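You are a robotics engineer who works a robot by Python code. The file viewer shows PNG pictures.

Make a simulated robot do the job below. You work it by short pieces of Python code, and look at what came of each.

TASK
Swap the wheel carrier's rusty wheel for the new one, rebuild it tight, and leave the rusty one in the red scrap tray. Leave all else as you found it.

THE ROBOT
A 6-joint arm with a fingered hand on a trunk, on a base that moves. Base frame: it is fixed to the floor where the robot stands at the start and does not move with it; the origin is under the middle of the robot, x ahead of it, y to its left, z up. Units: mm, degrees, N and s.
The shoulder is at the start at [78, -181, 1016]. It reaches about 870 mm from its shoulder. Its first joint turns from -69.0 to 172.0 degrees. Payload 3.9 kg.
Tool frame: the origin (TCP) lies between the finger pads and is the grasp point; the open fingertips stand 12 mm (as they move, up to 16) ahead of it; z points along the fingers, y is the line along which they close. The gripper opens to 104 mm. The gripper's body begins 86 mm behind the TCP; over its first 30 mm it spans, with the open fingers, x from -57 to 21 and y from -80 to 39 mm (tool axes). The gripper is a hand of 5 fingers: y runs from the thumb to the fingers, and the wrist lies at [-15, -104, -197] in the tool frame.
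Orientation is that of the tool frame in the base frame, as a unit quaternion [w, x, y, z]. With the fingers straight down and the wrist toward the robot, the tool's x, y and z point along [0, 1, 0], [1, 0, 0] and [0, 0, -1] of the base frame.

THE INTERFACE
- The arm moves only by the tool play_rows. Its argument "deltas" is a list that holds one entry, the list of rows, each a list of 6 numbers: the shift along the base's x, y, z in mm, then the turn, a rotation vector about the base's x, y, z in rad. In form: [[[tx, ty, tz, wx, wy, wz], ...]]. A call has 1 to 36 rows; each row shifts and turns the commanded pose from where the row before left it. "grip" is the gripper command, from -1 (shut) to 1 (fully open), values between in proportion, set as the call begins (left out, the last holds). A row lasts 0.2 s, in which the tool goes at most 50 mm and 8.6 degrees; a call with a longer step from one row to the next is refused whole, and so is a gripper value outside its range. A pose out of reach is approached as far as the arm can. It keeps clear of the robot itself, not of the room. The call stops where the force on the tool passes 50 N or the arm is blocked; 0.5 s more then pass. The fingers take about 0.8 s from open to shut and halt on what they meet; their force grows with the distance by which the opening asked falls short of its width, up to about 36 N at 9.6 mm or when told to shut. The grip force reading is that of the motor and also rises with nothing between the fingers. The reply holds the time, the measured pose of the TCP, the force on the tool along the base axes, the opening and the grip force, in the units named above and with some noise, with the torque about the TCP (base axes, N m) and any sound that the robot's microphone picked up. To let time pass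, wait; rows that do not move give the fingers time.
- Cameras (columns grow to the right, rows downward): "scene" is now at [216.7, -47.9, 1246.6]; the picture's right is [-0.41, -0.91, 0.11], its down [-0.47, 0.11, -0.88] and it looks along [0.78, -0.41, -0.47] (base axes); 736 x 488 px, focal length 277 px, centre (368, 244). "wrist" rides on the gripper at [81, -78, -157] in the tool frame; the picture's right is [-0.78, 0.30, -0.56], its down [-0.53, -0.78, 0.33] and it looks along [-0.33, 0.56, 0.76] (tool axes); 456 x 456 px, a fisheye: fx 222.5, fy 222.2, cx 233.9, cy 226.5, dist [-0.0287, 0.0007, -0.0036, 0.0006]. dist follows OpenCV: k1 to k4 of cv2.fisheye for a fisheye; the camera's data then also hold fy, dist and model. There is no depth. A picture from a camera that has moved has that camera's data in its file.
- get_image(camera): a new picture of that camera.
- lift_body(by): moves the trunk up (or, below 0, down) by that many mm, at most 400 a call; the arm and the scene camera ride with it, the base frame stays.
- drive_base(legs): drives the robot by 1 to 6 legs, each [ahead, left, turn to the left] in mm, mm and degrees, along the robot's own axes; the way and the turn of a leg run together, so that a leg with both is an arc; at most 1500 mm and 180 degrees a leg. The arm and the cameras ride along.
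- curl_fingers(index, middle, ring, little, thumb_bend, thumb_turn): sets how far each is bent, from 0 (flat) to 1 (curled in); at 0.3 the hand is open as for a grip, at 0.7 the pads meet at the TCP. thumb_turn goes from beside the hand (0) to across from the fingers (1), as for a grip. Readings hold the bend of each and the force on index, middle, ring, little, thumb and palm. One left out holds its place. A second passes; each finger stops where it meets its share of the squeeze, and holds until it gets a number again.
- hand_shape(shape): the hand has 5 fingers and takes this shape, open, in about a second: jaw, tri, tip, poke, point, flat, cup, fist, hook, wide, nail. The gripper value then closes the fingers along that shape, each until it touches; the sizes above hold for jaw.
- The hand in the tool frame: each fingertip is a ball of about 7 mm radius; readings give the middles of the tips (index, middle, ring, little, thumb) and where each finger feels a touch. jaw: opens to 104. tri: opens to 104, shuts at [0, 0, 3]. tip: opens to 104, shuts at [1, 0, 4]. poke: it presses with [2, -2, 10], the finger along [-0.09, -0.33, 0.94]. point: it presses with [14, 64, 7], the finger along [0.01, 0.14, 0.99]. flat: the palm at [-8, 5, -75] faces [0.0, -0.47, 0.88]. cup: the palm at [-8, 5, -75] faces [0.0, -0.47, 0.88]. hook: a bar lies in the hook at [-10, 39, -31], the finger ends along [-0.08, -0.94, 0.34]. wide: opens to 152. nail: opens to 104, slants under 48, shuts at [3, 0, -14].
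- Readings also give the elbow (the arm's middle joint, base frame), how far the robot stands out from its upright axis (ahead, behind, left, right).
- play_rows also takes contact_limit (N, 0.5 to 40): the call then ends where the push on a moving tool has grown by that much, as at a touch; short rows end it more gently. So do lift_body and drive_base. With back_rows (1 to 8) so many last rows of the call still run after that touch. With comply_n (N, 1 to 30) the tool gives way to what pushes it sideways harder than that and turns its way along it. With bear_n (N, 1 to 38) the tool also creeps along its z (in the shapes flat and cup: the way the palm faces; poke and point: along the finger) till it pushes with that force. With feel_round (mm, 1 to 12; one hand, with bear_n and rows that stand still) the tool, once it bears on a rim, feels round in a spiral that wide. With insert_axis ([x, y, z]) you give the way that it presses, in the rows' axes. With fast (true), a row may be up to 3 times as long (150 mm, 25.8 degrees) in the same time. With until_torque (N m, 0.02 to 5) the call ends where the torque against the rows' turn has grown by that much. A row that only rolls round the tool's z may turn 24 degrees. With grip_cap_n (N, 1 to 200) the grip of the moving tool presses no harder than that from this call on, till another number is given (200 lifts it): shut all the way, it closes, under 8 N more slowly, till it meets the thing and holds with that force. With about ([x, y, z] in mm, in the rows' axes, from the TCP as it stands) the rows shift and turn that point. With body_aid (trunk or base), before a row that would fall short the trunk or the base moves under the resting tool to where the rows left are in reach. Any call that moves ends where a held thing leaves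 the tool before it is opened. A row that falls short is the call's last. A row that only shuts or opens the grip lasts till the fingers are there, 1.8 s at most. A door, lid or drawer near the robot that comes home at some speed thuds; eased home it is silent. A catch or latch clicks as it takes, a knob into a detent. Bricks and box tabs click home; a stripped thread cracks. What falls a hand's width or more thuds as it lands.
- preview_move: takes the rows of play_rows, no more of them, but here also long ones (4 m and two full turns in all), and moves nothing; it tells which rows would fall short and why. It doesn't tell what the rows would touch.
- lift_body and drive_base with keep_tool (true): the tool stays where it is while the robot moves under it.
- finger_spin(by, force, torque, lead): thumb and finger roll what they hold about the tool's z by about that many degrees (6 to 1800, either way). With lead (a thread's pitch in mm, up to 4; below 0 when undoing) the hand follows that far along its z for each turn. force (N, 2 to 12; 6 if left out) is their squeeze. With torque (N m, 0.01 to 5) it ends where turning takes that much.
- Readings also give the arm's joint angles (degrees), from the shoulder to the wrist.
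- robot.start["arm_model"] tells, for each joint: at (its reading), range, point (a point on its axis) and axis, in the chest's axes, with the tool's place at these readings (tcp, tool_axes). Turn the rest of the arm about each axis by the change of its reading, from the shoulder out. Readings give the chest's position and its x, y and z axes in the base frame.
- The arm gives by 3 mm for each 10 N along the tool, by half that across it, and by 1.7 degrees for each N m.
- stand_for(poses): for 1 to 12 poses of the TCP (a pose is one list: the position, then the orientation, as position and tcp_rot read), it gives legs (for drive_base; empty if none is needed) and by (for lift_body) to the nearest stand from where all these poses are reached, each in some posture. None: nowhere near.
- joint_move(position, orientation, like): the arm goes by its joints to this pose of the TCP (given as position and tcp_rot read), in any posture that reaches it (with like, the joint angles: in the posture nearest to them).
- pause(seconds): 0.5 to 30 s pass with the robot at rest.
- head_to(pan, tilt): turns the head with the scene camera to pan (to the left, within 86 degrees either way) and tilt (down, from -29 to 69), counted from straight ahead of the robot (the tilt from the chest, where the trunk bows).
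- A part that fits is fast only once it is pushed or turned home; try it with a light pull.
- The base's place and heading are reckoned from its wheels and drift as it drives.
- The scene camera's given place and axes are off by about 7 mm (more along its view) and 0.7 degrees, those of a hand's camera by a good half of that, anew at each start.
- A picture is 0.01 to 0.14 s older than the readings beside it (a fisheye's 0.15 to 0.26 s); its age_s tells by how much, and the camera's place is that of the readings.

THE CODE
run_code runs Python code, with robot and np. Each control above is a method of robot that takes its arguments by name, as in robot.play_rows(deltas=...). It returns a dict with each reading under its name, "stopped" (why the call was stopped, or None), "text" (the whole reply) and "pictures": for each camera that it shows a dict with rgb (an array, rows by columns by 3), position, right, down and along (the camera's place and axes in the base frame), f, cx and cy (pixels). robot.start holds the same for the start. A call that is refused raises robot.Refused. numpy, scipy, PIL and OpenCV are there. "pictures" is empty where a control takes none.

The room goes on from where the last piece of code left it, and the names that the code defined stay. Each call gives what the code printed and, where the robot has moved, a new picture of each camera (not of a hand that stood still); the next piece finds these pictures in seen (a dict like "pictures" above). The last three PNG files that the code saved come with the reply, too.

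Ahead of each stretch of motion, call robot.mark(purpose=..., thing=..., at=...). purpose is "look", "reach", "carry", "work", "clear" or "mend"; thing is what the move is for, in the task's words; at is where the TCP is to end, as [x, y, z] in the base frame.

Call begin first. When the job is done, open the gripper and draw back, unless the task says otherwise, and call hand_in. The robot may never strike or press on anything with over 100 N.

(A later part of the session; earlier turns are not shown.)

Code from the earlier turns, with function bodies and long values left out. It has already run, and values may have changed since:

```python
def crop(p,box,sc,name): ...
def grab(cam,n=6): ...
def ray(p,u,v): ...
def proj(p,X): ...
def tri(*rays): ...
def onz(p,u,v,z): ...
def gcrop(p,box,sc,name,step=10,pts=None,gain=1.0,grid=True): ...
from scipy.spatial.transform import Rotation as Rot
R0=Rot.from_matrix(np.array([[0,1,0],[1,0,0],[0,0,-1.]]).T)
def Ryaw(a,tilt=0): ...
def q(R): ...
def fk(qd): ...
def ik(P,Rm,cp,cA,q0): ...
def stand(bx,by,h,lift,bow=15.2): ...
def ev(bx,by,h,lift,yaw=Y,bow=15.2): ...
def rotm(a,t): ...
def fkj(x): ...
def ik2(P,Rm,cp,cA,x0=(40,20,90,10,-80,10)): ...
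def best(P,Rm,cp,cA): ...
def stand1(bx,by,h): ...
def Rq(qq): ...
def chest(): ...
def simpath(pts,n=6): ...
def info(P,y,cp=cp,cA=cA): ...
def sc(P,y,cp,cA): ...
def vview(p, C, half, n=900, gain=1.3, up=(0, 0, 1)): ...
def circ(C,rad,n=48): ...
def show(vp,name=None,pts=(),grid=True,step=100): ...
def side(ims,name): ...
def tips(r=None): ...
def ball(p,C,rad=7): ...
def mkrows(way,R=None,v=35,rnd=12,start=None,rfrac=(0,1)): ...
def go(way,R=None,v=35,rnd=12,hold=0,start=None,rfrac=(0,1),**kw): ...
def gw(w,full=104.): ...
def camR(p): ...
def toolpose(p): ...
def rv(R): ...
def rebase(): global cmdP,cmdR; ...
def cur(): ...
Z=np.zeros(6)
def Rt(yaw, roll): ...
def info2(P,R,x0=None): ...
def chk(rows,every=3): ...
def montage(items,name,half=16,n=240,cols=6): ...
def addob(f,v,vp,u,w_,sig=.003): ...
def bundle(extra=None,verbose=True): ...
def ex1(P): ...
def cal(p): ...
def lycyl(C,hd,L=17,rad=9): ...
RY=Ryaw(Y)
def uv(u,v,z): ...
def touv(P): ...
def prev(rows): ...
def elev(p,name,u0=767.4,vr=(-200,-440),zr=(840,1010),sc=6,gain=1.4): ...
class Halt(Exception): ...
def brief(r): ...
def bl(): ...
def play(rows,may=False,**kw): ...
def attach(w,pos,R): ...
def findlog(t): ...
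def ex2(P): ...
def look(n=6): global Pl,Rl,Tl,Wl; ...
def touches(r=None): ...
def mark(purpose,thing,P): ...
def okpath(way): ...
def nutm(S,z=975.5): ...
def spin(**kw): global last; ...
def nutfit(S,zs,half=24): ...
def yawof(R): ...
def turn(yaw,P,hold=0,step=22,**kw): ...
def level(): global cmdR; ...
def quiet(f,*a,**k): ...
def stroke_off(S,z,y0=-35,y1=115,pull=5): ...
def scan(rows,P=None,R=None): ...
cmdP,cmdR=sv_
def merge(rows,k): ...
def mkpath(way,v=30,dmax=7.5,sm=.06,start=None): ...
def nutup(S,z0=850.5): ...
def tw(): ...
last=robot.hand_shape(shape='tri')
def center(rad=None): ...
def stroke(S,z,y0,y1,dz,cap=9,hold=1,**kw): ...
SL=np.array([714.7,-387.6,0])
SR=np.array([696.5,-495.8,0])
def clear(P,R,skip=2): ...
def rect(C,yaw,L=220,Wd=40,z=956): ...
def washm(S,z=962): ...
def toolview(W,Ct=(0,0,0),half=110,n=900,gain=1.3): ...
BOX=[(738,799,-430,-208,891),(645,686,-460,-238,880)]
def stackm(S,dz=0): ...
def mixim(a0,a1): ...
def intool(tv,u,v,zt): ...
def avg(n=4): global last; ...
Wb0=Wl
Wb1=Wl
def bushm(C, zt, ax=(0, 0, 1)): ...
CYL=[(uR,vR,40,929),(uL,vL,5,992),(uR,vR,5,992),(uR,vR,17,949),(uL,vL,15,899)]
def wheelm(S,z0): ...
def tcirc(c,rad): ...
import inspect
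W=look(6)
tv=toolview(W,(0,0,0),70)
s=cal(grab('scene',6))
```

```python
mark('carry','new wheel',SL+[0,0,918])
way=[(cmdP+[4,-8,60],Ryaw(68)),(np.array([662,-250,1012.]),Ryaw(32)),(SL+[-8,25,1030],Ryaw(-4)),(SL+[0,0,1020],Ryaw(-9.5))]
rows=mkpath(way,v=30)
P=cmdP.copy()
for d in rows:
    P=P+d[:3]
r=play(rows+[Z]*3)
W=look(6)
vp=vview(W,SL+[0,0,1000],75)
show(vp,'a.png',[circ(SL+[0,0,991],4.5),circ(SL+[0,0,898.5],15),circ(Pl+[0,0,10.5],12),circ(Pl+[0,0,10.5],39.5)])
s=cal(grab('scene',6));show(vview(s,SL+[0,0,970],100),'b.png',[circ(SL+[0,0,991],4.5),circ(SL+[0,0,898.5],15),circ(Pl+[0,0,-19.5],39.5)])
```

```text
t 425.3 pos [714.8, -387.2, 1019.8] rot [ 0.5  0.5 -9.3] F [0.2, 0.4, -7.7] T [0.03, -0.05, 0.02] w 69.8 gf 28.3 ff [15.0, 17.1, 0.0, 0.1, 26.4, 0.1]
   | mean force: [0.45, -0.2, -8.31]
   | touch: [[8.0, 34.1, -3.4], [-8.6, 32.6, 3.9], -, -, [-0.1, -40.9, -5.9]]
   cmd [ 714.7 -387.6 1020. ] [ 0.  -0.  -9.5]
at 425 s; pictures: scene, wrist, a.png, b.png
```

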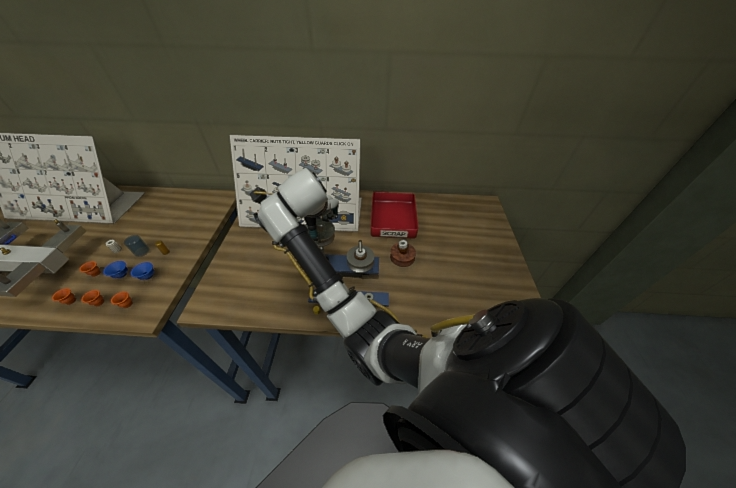

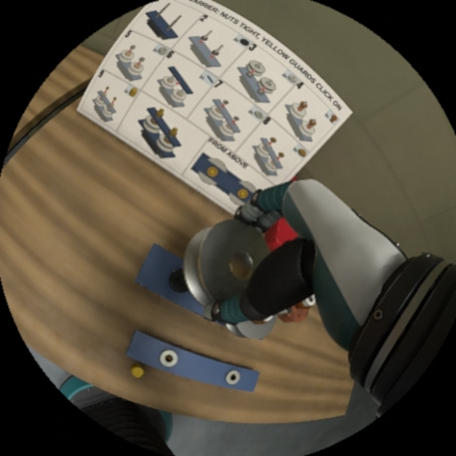

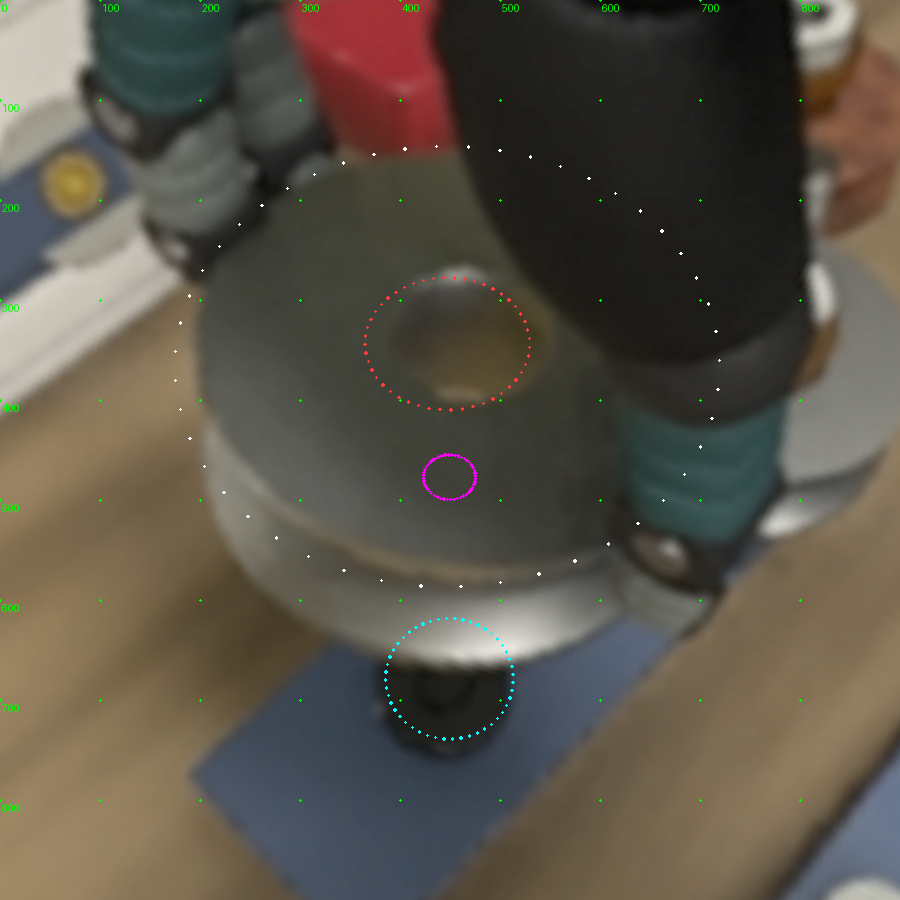

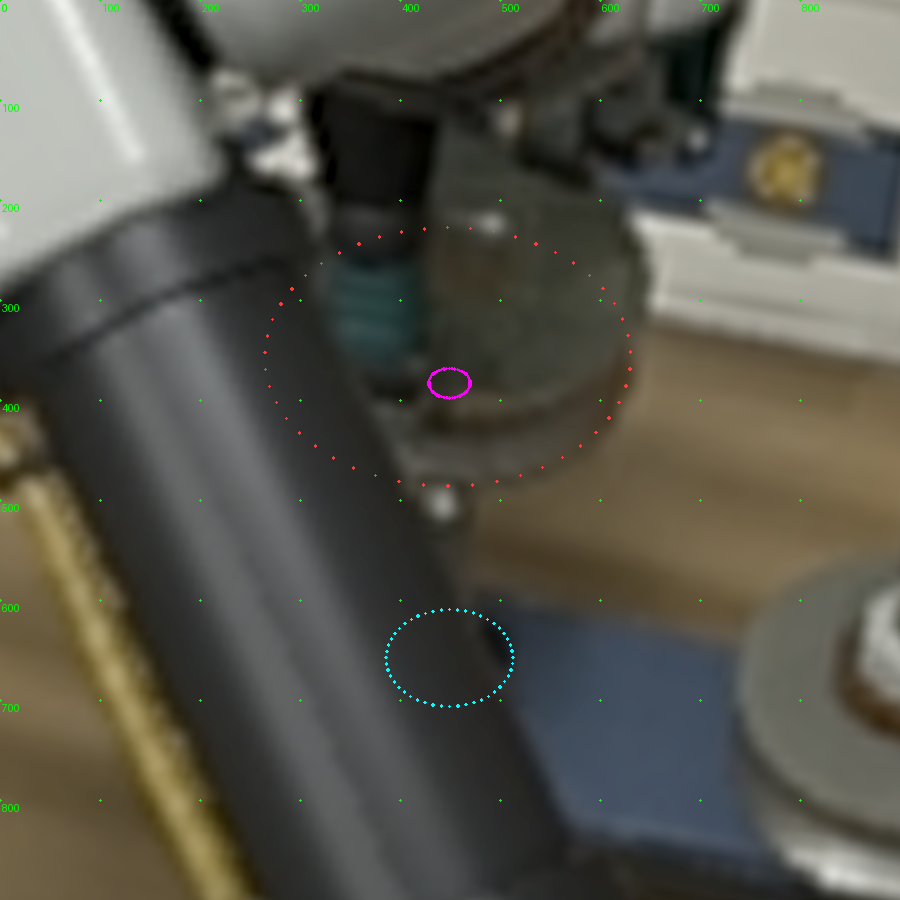

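```python
Wn1=W
tv=toolview(W,(0,0,0),55,n=1000,gain=1.6)
def wheelt(c,ax=(0,0,1)):
    # c: tool coords of centre of top face ; ax: wheel axis (pointing down = +z tool)
    ax=np.array(ax,float);ax/=np.linalg.norm(ax);Rr=Rot.align_vectors([ax],[[0,0,1]])[0]
    return [R0.apply(np.array(c,float)+Rr.apply(circ([0,0,h],rad,72))) for h,rad in((0,39.5),(0,11.5),(30,39.5),(30,11.5))]
show(tv,'a.png',wheelt((-1.6,-0.5,-11.5)))
```

```text
at 425 s; pictures: a.png
```

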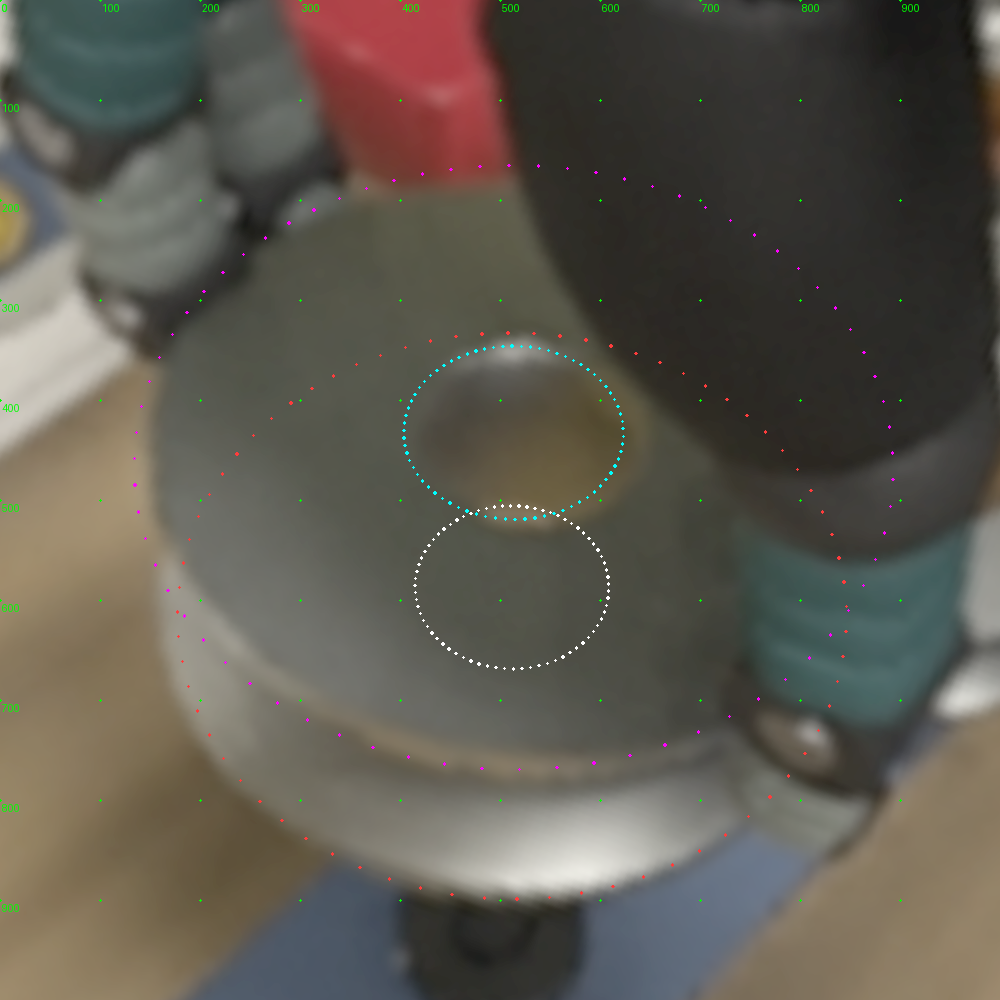

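```python
from scipy.optimize import least_squares
def wfit(tv,top,bore,bot,x0=(0,0,-11,0,0),Rb=12.3):
    def circs(x):
        ax=np.array([x[3],x[4],1.]);ax/=np.linalg.norm(ax);Rr=Rot.align_vectors([ax],[[0,0,1]])[0]
        return [R0.apply(np.array(x[:3])+Rr.apply(circ([0,0,h],rad,720))) for h,rad in((0.5,39.5),(0,Rb),(29.5,39.5))]
    def f(x):
        cs=[proj(tv,c) for c in circs(x)];o=[]
        for pts,c in zip((top,bore,bot),cs):
            m=c.mean(0)
            for p in pts:
                d=np.linalg.norm(c-p,axis=1);i=d.argmin();o.append(d[i]*np.sign(np.linalg.norm(np.array(p)-m)-np.linalg.norm(c[i]-m)))
        return np.array(o)
    s=least_squares(f,x0,diff_step=None,x_scale=[1,1,1,.03,.03],jac='3-point')
    return s.x,np.sqrt((s.fun**2).mean()),[c[::10] for c in circs(s.x)]
x,e,cs=wfit(tv,[(153,440),(163,370),(400,188),(500,178),(230,645),(300,702),(400,752),(550,773),(690,752)],[(410,430),(648,430),(520,335),(530,528)],[(172,660),(200,730),(300,838),(400,882),(520,900),(650,877),(738,832)])
print(x.round(2),e,np.degrees(x[3:]))
show(tv,'a.png',cs)
```

```text
[ -2.52  -1.97 -11.45   0.06   0.04] 3.2845147008887206 [3.56788017 2.22222973]
at 425 s; pictures: a.png
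```

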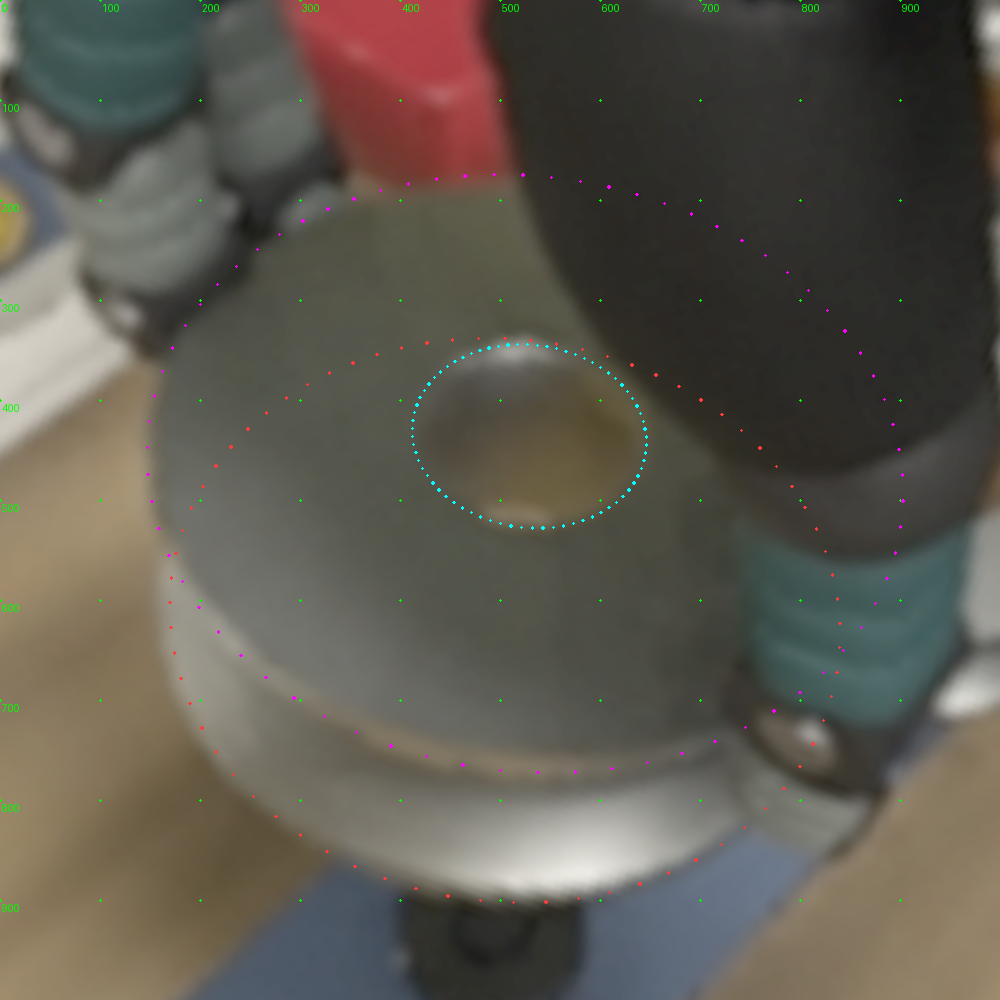

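```python
wc=x[:3].copy();wax=np.array([x[3],x[4],1.]);wax/=np.linalg.norm(wax)
Rlev=Rot.align_vectors([[0,0,-1]],[RY.apply(wax)])[0]*RY
wb=wc+30*wax
def tcp_for(zb,S=SL): return S+[0,0,zb]-Rlev.apply(wb)
print(tcp_for(898.5),Rlev.apply(wax))
go([tcp_for(996)],Rlev,v=10)
r=go([tcp_for(904)],v=9,hold=3,contact_limit=6,may=True)
W=look(6)
tv=toolview(W,(0,0,-25),65,n=1000,gain=1.6)
def totool(X): return R0.apply(Rl.inv().apply(X-Pl))
show(tv,'a.png',wheelt(wc,wax)[:3]+[totool(circ(SL+[0,0,991],4.5)),totool(circ(SL+[0,0,934],4.5))])
s=cal(grab('scene',6));show(vview(s,SL+[0,0,930],100),'b.png',[circ(SL+[0,0,991],4.5)]+wheelm(SL,904))
```

```text
[ 716.50426719 -386.0737572   916.85018685] [ 1.15778062e-17 -4.44851842e-19 -1.00000000e+00]
t 426.1 pos [717.7, -386.8, 1013.4] rot [-2.9  2.8 -9.5] F [-0.2, 0.0, -7.2] T [0.02, -0.02, -0.01] w 69.8 gf 28.4 ff [15.4, 16.7, 0.0, 0.0, 26.2, 0.1]
   | touch: [[9.1, 33.0, -2.2], [-8.0, 31.5, 4.3], -, -, [-1.3, -39.7, -6.9]]
   cmd [ 716.5 -386.1 1014.4] [-3.37  2.51 -9.5 ]
t 431.1 pos [716.1, -386.5, 922.0] rot [-3.   2.8 -9.4] F [-0.2, 0.1, -8.9] T [0.0, -0.02, 0.0] w 69.5 gf 28.1 ff [15.7, 16.3, 0.0, 0.0, 26.2, 0.1]
   | mean force: [-0.22, -0.2, -8.35]
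   | touch: [[8.8, 32.3, -2.7], [-8.0, 32.8, 4.0], -, -, [0.9, -40.0, -6.4]]
   cmd [ 716.5 -386.1  922.4] [-3.37  2.51 -9.5 ]
at 431 s; pictures: scene, wrist, a.png, b.png
```

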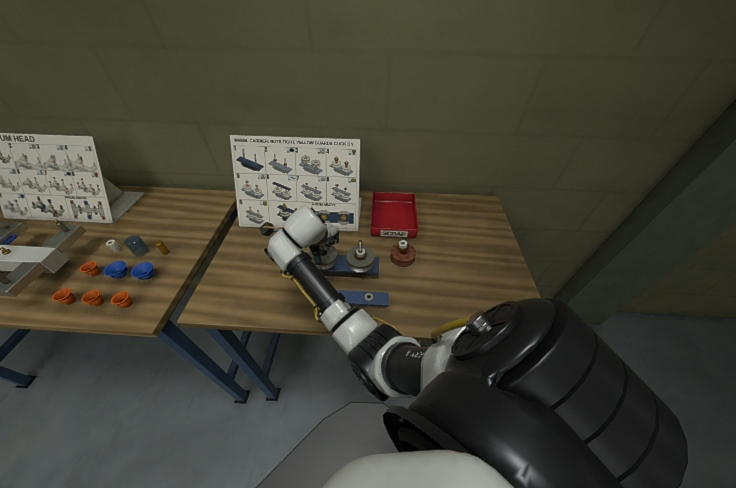

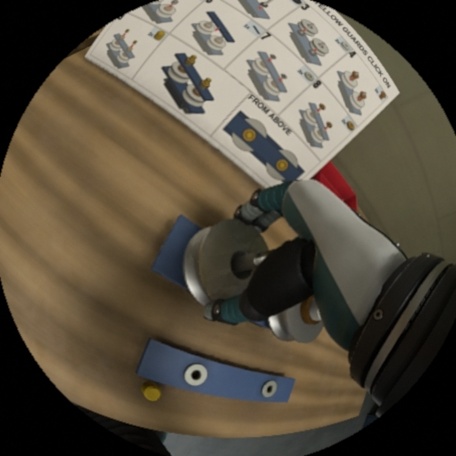

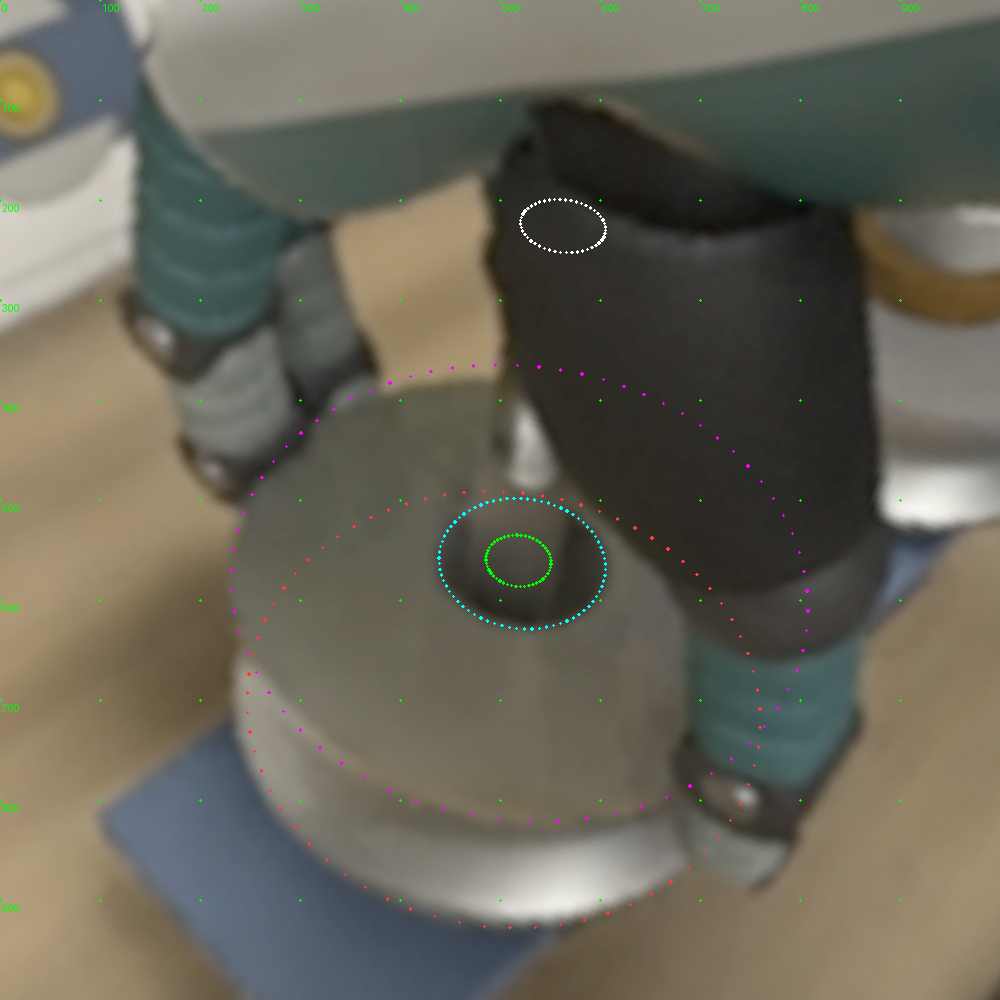

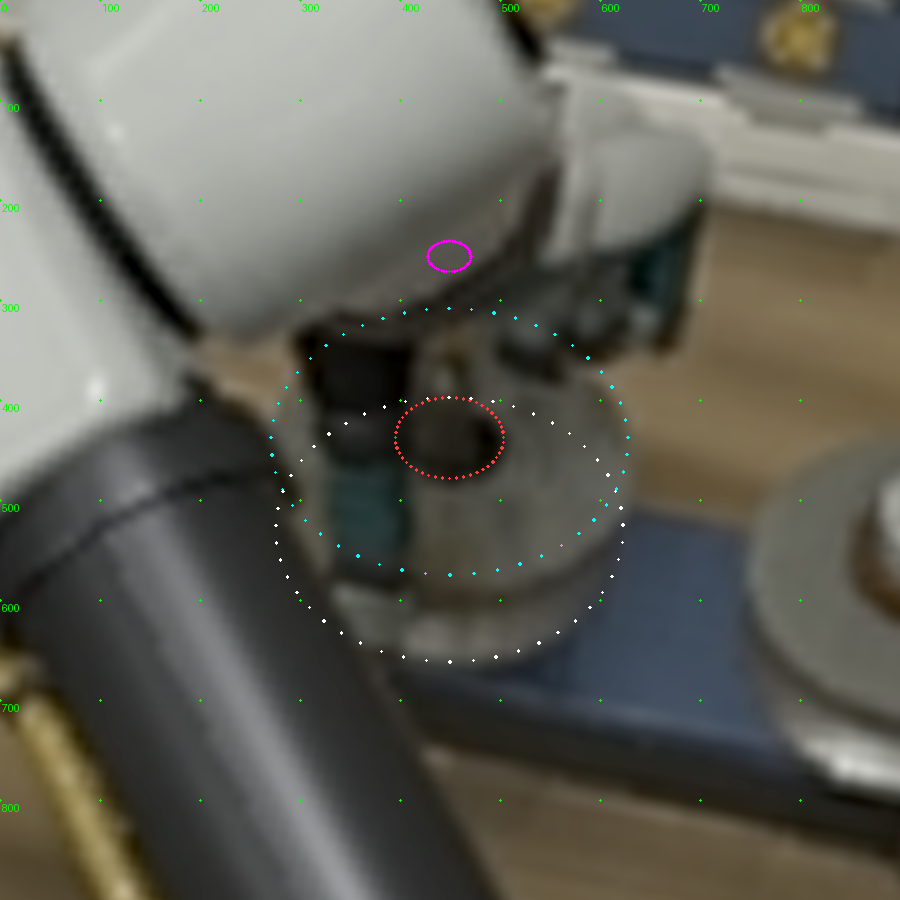

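```python
W=look(10)
tv=toolview(W,wc,22,n=800,gain=2.0)
a=show(tv,None,[wheelt(wc,wax)[1],totool(circ(SL+[0,0,934],6.2)),totool(circ(SL+[0,0,948],6.2))])
b=show(tv,None,[])
side([a,b],'a.png')
s=cal(grab('scene',12));vp=vview(s,SL+[0,0,935],30,n=800,gain=2.2);side([show(vp,None,[circ(SL+[0,0,934],6.2),circ(SL+[0,0,934],12)]),show(vp)],'b.png')
```

```text
at 431 s; pictures: a.png, b.png
```

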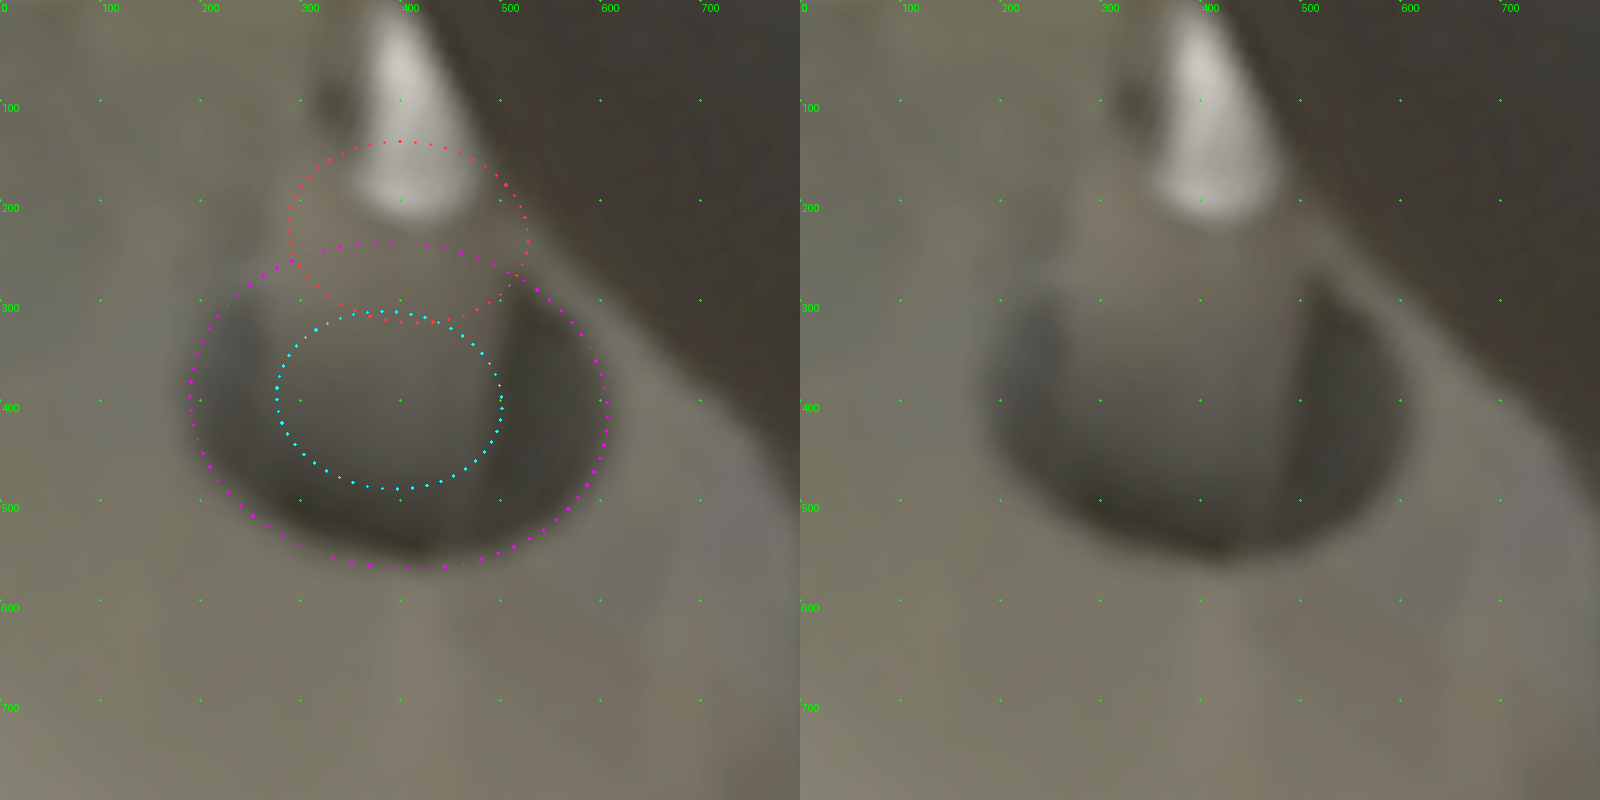

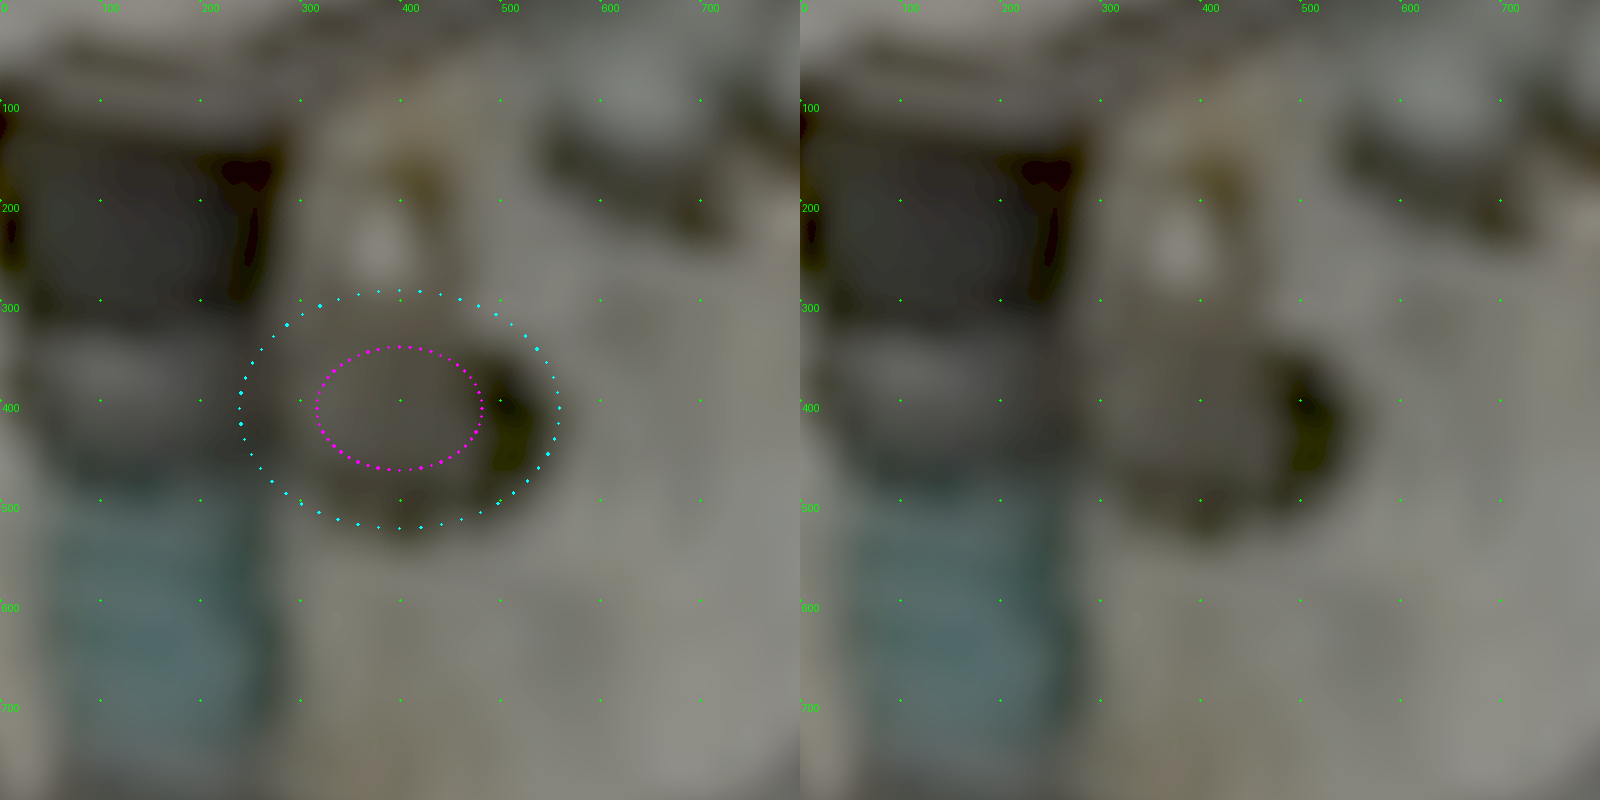

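```python
r=go([cmdP+[0.9,0.65,-3],cmdP+[0.9,0.65,-7.0]],v=2,hold=3,may=True)
W=look(10)
tv=toolview(W,wc,22,n=800,gain=2.0)
a=show(tv,None,[wheelt(wc,wax)[1],totool(circ(SL+[0,0,928],6.2)),totool(circ(SL+[0,0,948],6.2))])
tv2=toolview(W,(0,0,0),60,n=800,gain=1.6)
side([a,show(tv2,None,wheelt(wc,wax)[:3])],'a.png')
```

```text
t 433.0 pos [717.0, -384.4, 917.1] rot [-3.1  2.8 -9.4] F [-0.3, 0.4, -1.7] T [-0.1, -0.05, 0.02] w 69.5 gf 28.1 ff [15.3, 17.3, 0.0, 0.0, 26.6, 0.0]
   | mean force: [-0.23, 0.59, -2.0]
   | touch: [[8.7, 33.1, -1.8], [-7.7, 31.8, 6.4], -, -, [-0.1, -41.6, -7.6]]
   cmd [ 717.4 -385.4  915.4] [-3.37  2.51 -9.5 ]
at 433 s; pictures: scene, wrist, a.png
```

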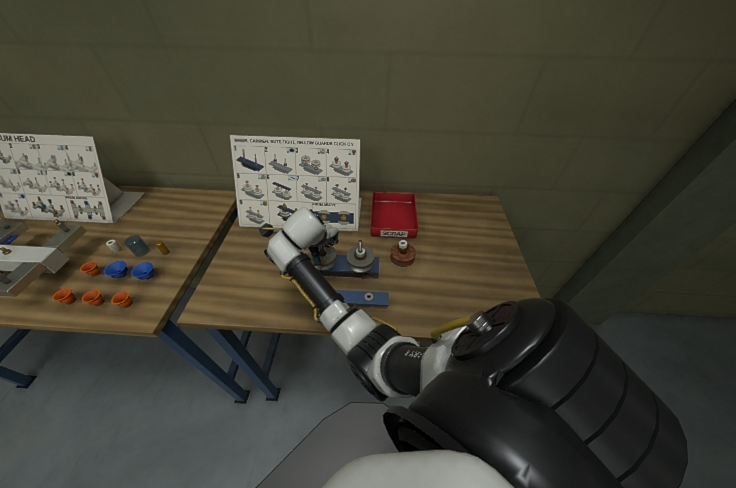

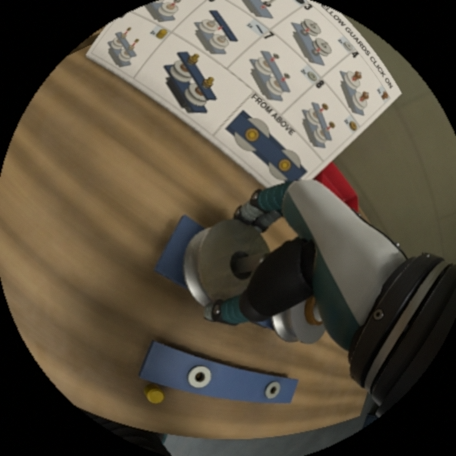

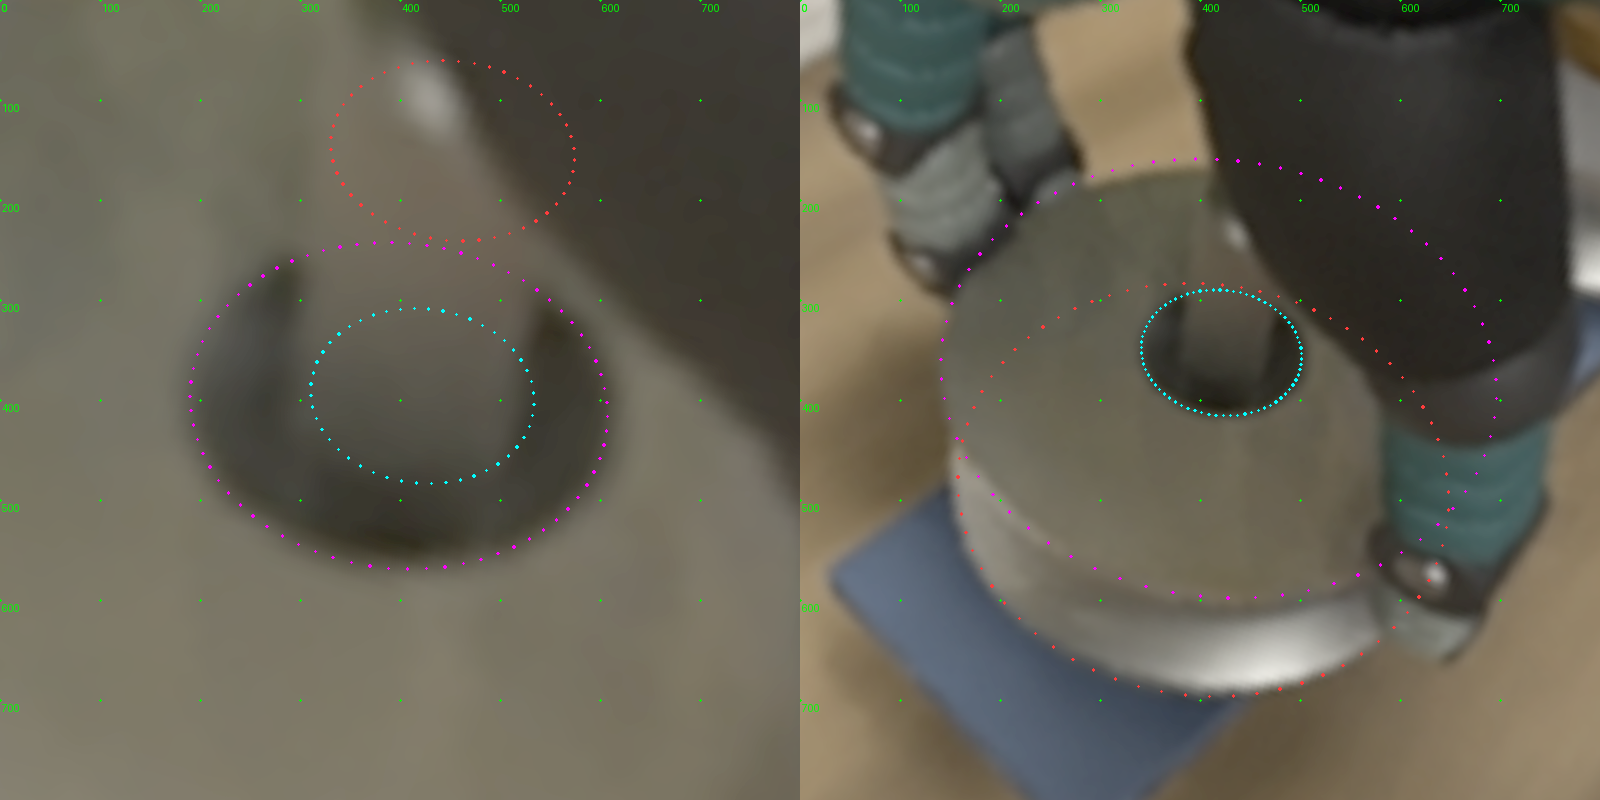

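```python
go([cmdP+[0,0,-0.6]],v=2)
mark('clear','new wheel',SL+[0,0,1010])
play([Z,Z],grip=gw(98),may=True)
go([SL+[1,1,940],SL+[0,0,1008]],RY,v=25,hold=2,rfrac=(0.2,1))
W=look(8)
vp=vview(W,SL+[0,0,928],55,n=800,gain=1.6)
s=cal(grab('scene',8));vs=vview(s,SL+[0,0,928],55,n=800,gain=1.6)
side([show(vp,None,wheelm(SL,898)+[circ(SL+[0,0,991],4.5)]),show(vs,None,wheelm(SL,898))],'a.png')
```

```text
t 433.4 pos [717.1, -384.4, 917.0] rot [-3.1  2.8 -9.4] F [-1.8, 0.9, -0.5] T [-0.07, -0.02, -0.02] w 69.5 gf 28.2 ff [15.2, 17.4, 0.0, 0.0, 26.8, 0.1]
   | touch: [[8.7, 33.1, -2.6], [-6.9, 32.2, 5.8], -, -, [-0.6, -41.0, -7.2]]
   cmd [ 717.4 -385.4  914.8] [-3.37  2.51 -9.5 ]
t 436.4 pos [717.3, -384.8, 918.6] rot [-3.   2.8 -9.5] F [-0.1, -0.5, 0.5] T [0.03, 0.06, 0.0] w 96.2 gf 0.1 ff [0.1, 0.0, 0.0, 0.0, 0.0, 0.0]
   | mean force: [-0.14, 0.12, -1.18]
   cmd [ 717.4 -385.4  914.8] [-3.37  2.51 -9.5 ]
t 438.1 pos [716.2, -387.2, 1008.2] rot [ 0.3  0.6 -9.4] F [-0.4, 0.1, 0.1] T [-0.01, -0.01, 0.01] w 96.2 gf 0.2 ff [0.1, 0.0, 0.0, 0.1, 0.0, 0.0]
   | mean force: [0.36, 0.37, -0.24]
   cmd [ 714.7 -387.6 1008. ] [-0.   0.  -9.5]
at 438 s; pictures: scene, wrist, a.png
```

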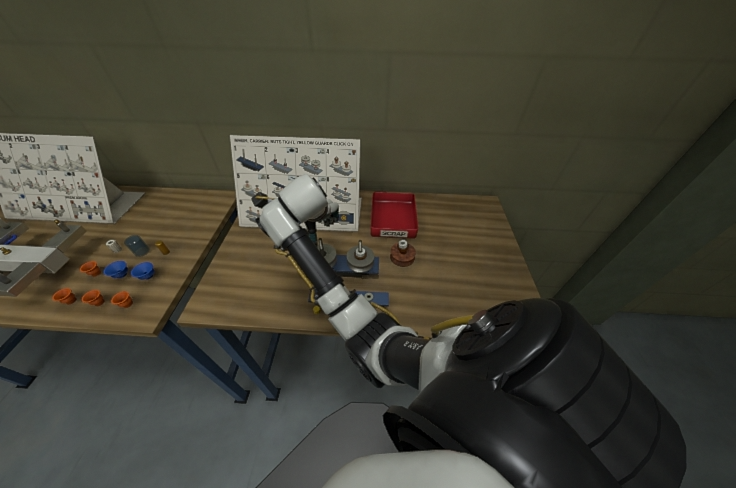

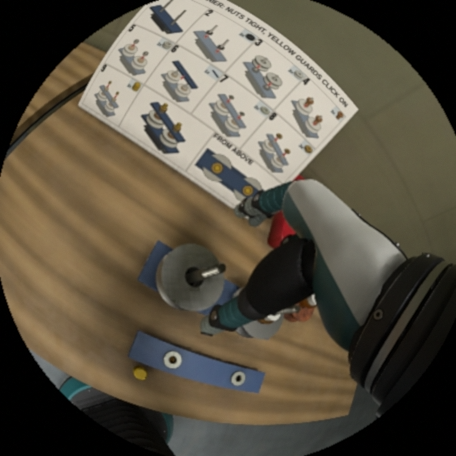

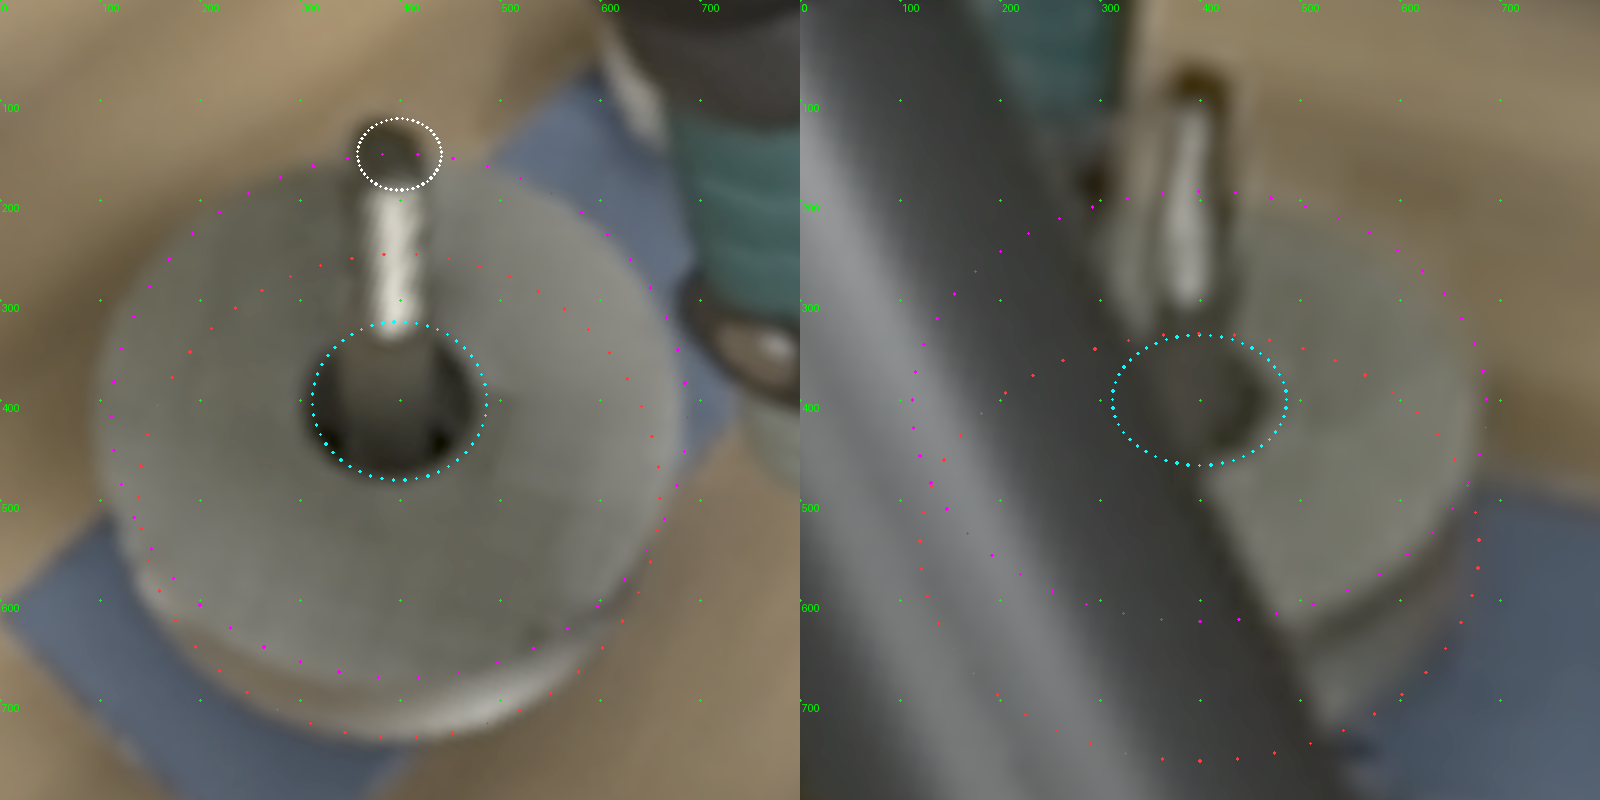

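```python
CYL.append((768.9,-264.3,40,929))
s=cal(grab('scene',10))
ax=np.array([.142,.1,.985])
C=np.array([745.3,-633.6,903.5])
ims=[show(vview(p,[742,-636,895],50,n=600,gain=1.6),None,bushm(C,C[2],ax)+wheelm(np.array([742,-636,0.]),850.5)[:1]) for p in (Wb0,Wb1,s)]
side(ims,'a.png')
for yaw in (-30,-9.5,10):
  for f in (1,.5,0):
    a=ax*[f,f,1];a/=np.linalg.norm(a)
    Rb=Rot.align_vectors([a],[[0,0,1]])[0]*Ryaw(yaw)
    print(yaw,f,[okpath([(uv(830,-400,1012),RY),(uv(838,-470,985),RY),(C+a*h,Rb)]) for h in (50,35,20,0)])
```

```text
-30 1 ['ok ', 'ok ', 'ok ', 'ok ']
-30 0.5 ['ok ', 'ok ', 'ok ', 'ok ']
-30 0 ['ok ', 'ok ', 'ok ', 'ok ']
-9.5 1 ['ok ', 'ok ', 'ok ', 'ok ']
-9.5 0.5 ['ok ', 'ok ', 'ok ', 'ok ']
-9.5 0 ['ok ', 'ok ', 'ok ', 'ok ']
10 1 ['ok ', 'ok ', 'ok ', 'ok ']
10 0.5 ['ok ', 'ok ', 'ok ', 'ok ']
10 0 ['ok ', 'ok ', 'ok ', 'ok ']
at 438 s; pictures: scene, wrist, a.png
```

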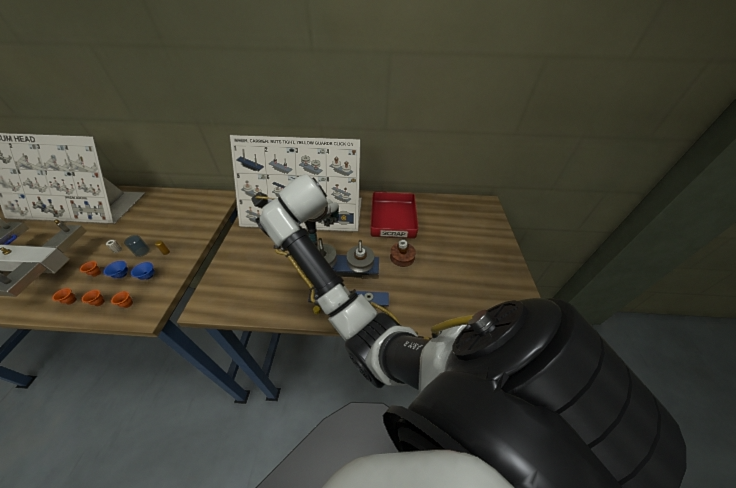

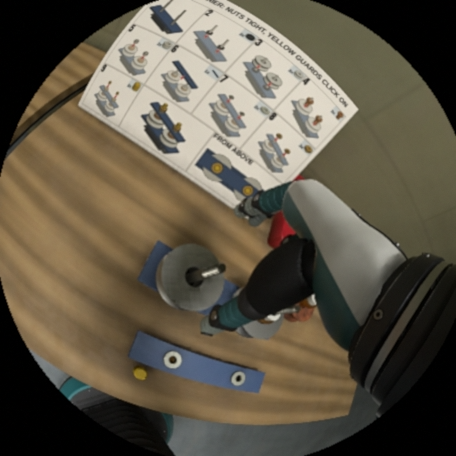

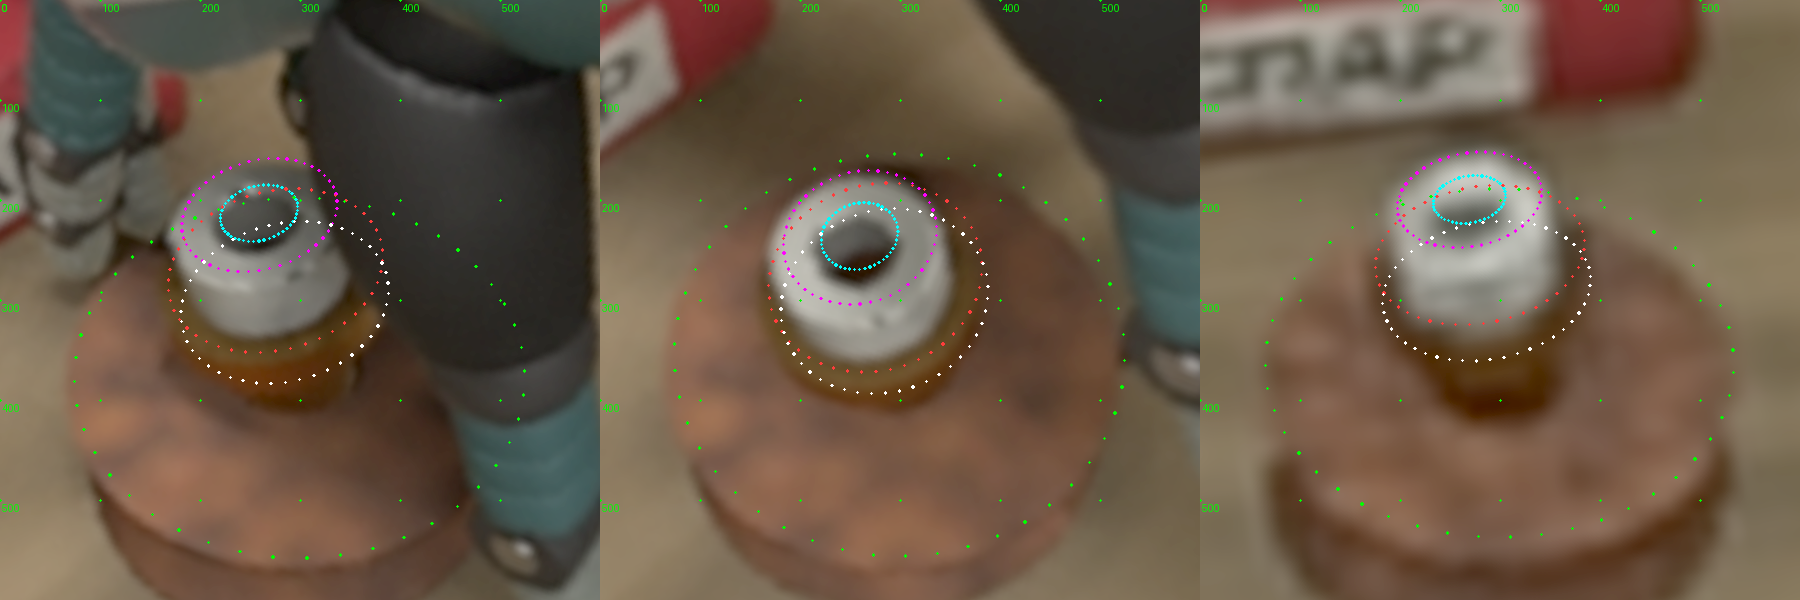

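```python
C=np.array([744.0,-633.0,903.0]);ax=np.array([.10,.10,1]);ax/=np.linalg.norm(ax)
Rb=Rot.align_vectors([ax],[[0,0,1]])[0]*RY
Rh=Rot.from_rotvec((Rb*RY.inv()).as_rotvec()*.5)*RY
way=[(uv(790,-310,1016),RY),(uv(828,-385,1014),RY),(uv(838,-465,985),Rh),(C+ax*52,Rb),(C+ax*36,Rb)]
rows=mkpath(way,v=30);print(scan(rows));chk(rows,0)
mark('reach','bush',C)
play(rows+[Z]*3,grip=gw(56))
Wb2=look(8);s=cal(grab('scene',10))
side([show(vview(p,C,36,n=800,gain=1.7),None,bushm(C,C[2],ax)) for p in (Wb2,s)],'a.png')
```

```text
[97. 35.]
rows 12 margin 20 sv 68 end [ -1.  49.  96.  20. -78.  52.]
t 442.1 pos [747.7, -629.9, 937.9] rot [-5.8  5.6 -9.3] F [0.3, -0.2, -0.2] T [0.01, 0.01, -0.02] w 55.0 gf 0.0 ff [0.0, 0.0, 0.0, 0.1, 0.1, 0.1]
   | mean force: [-0.04, -0.08, -0.11]
   cmd [ 747.6 -629.4  938.6] [-6.15  5.21 -9.48]
at 442 s; pictures: scene, wrist, a.png
```

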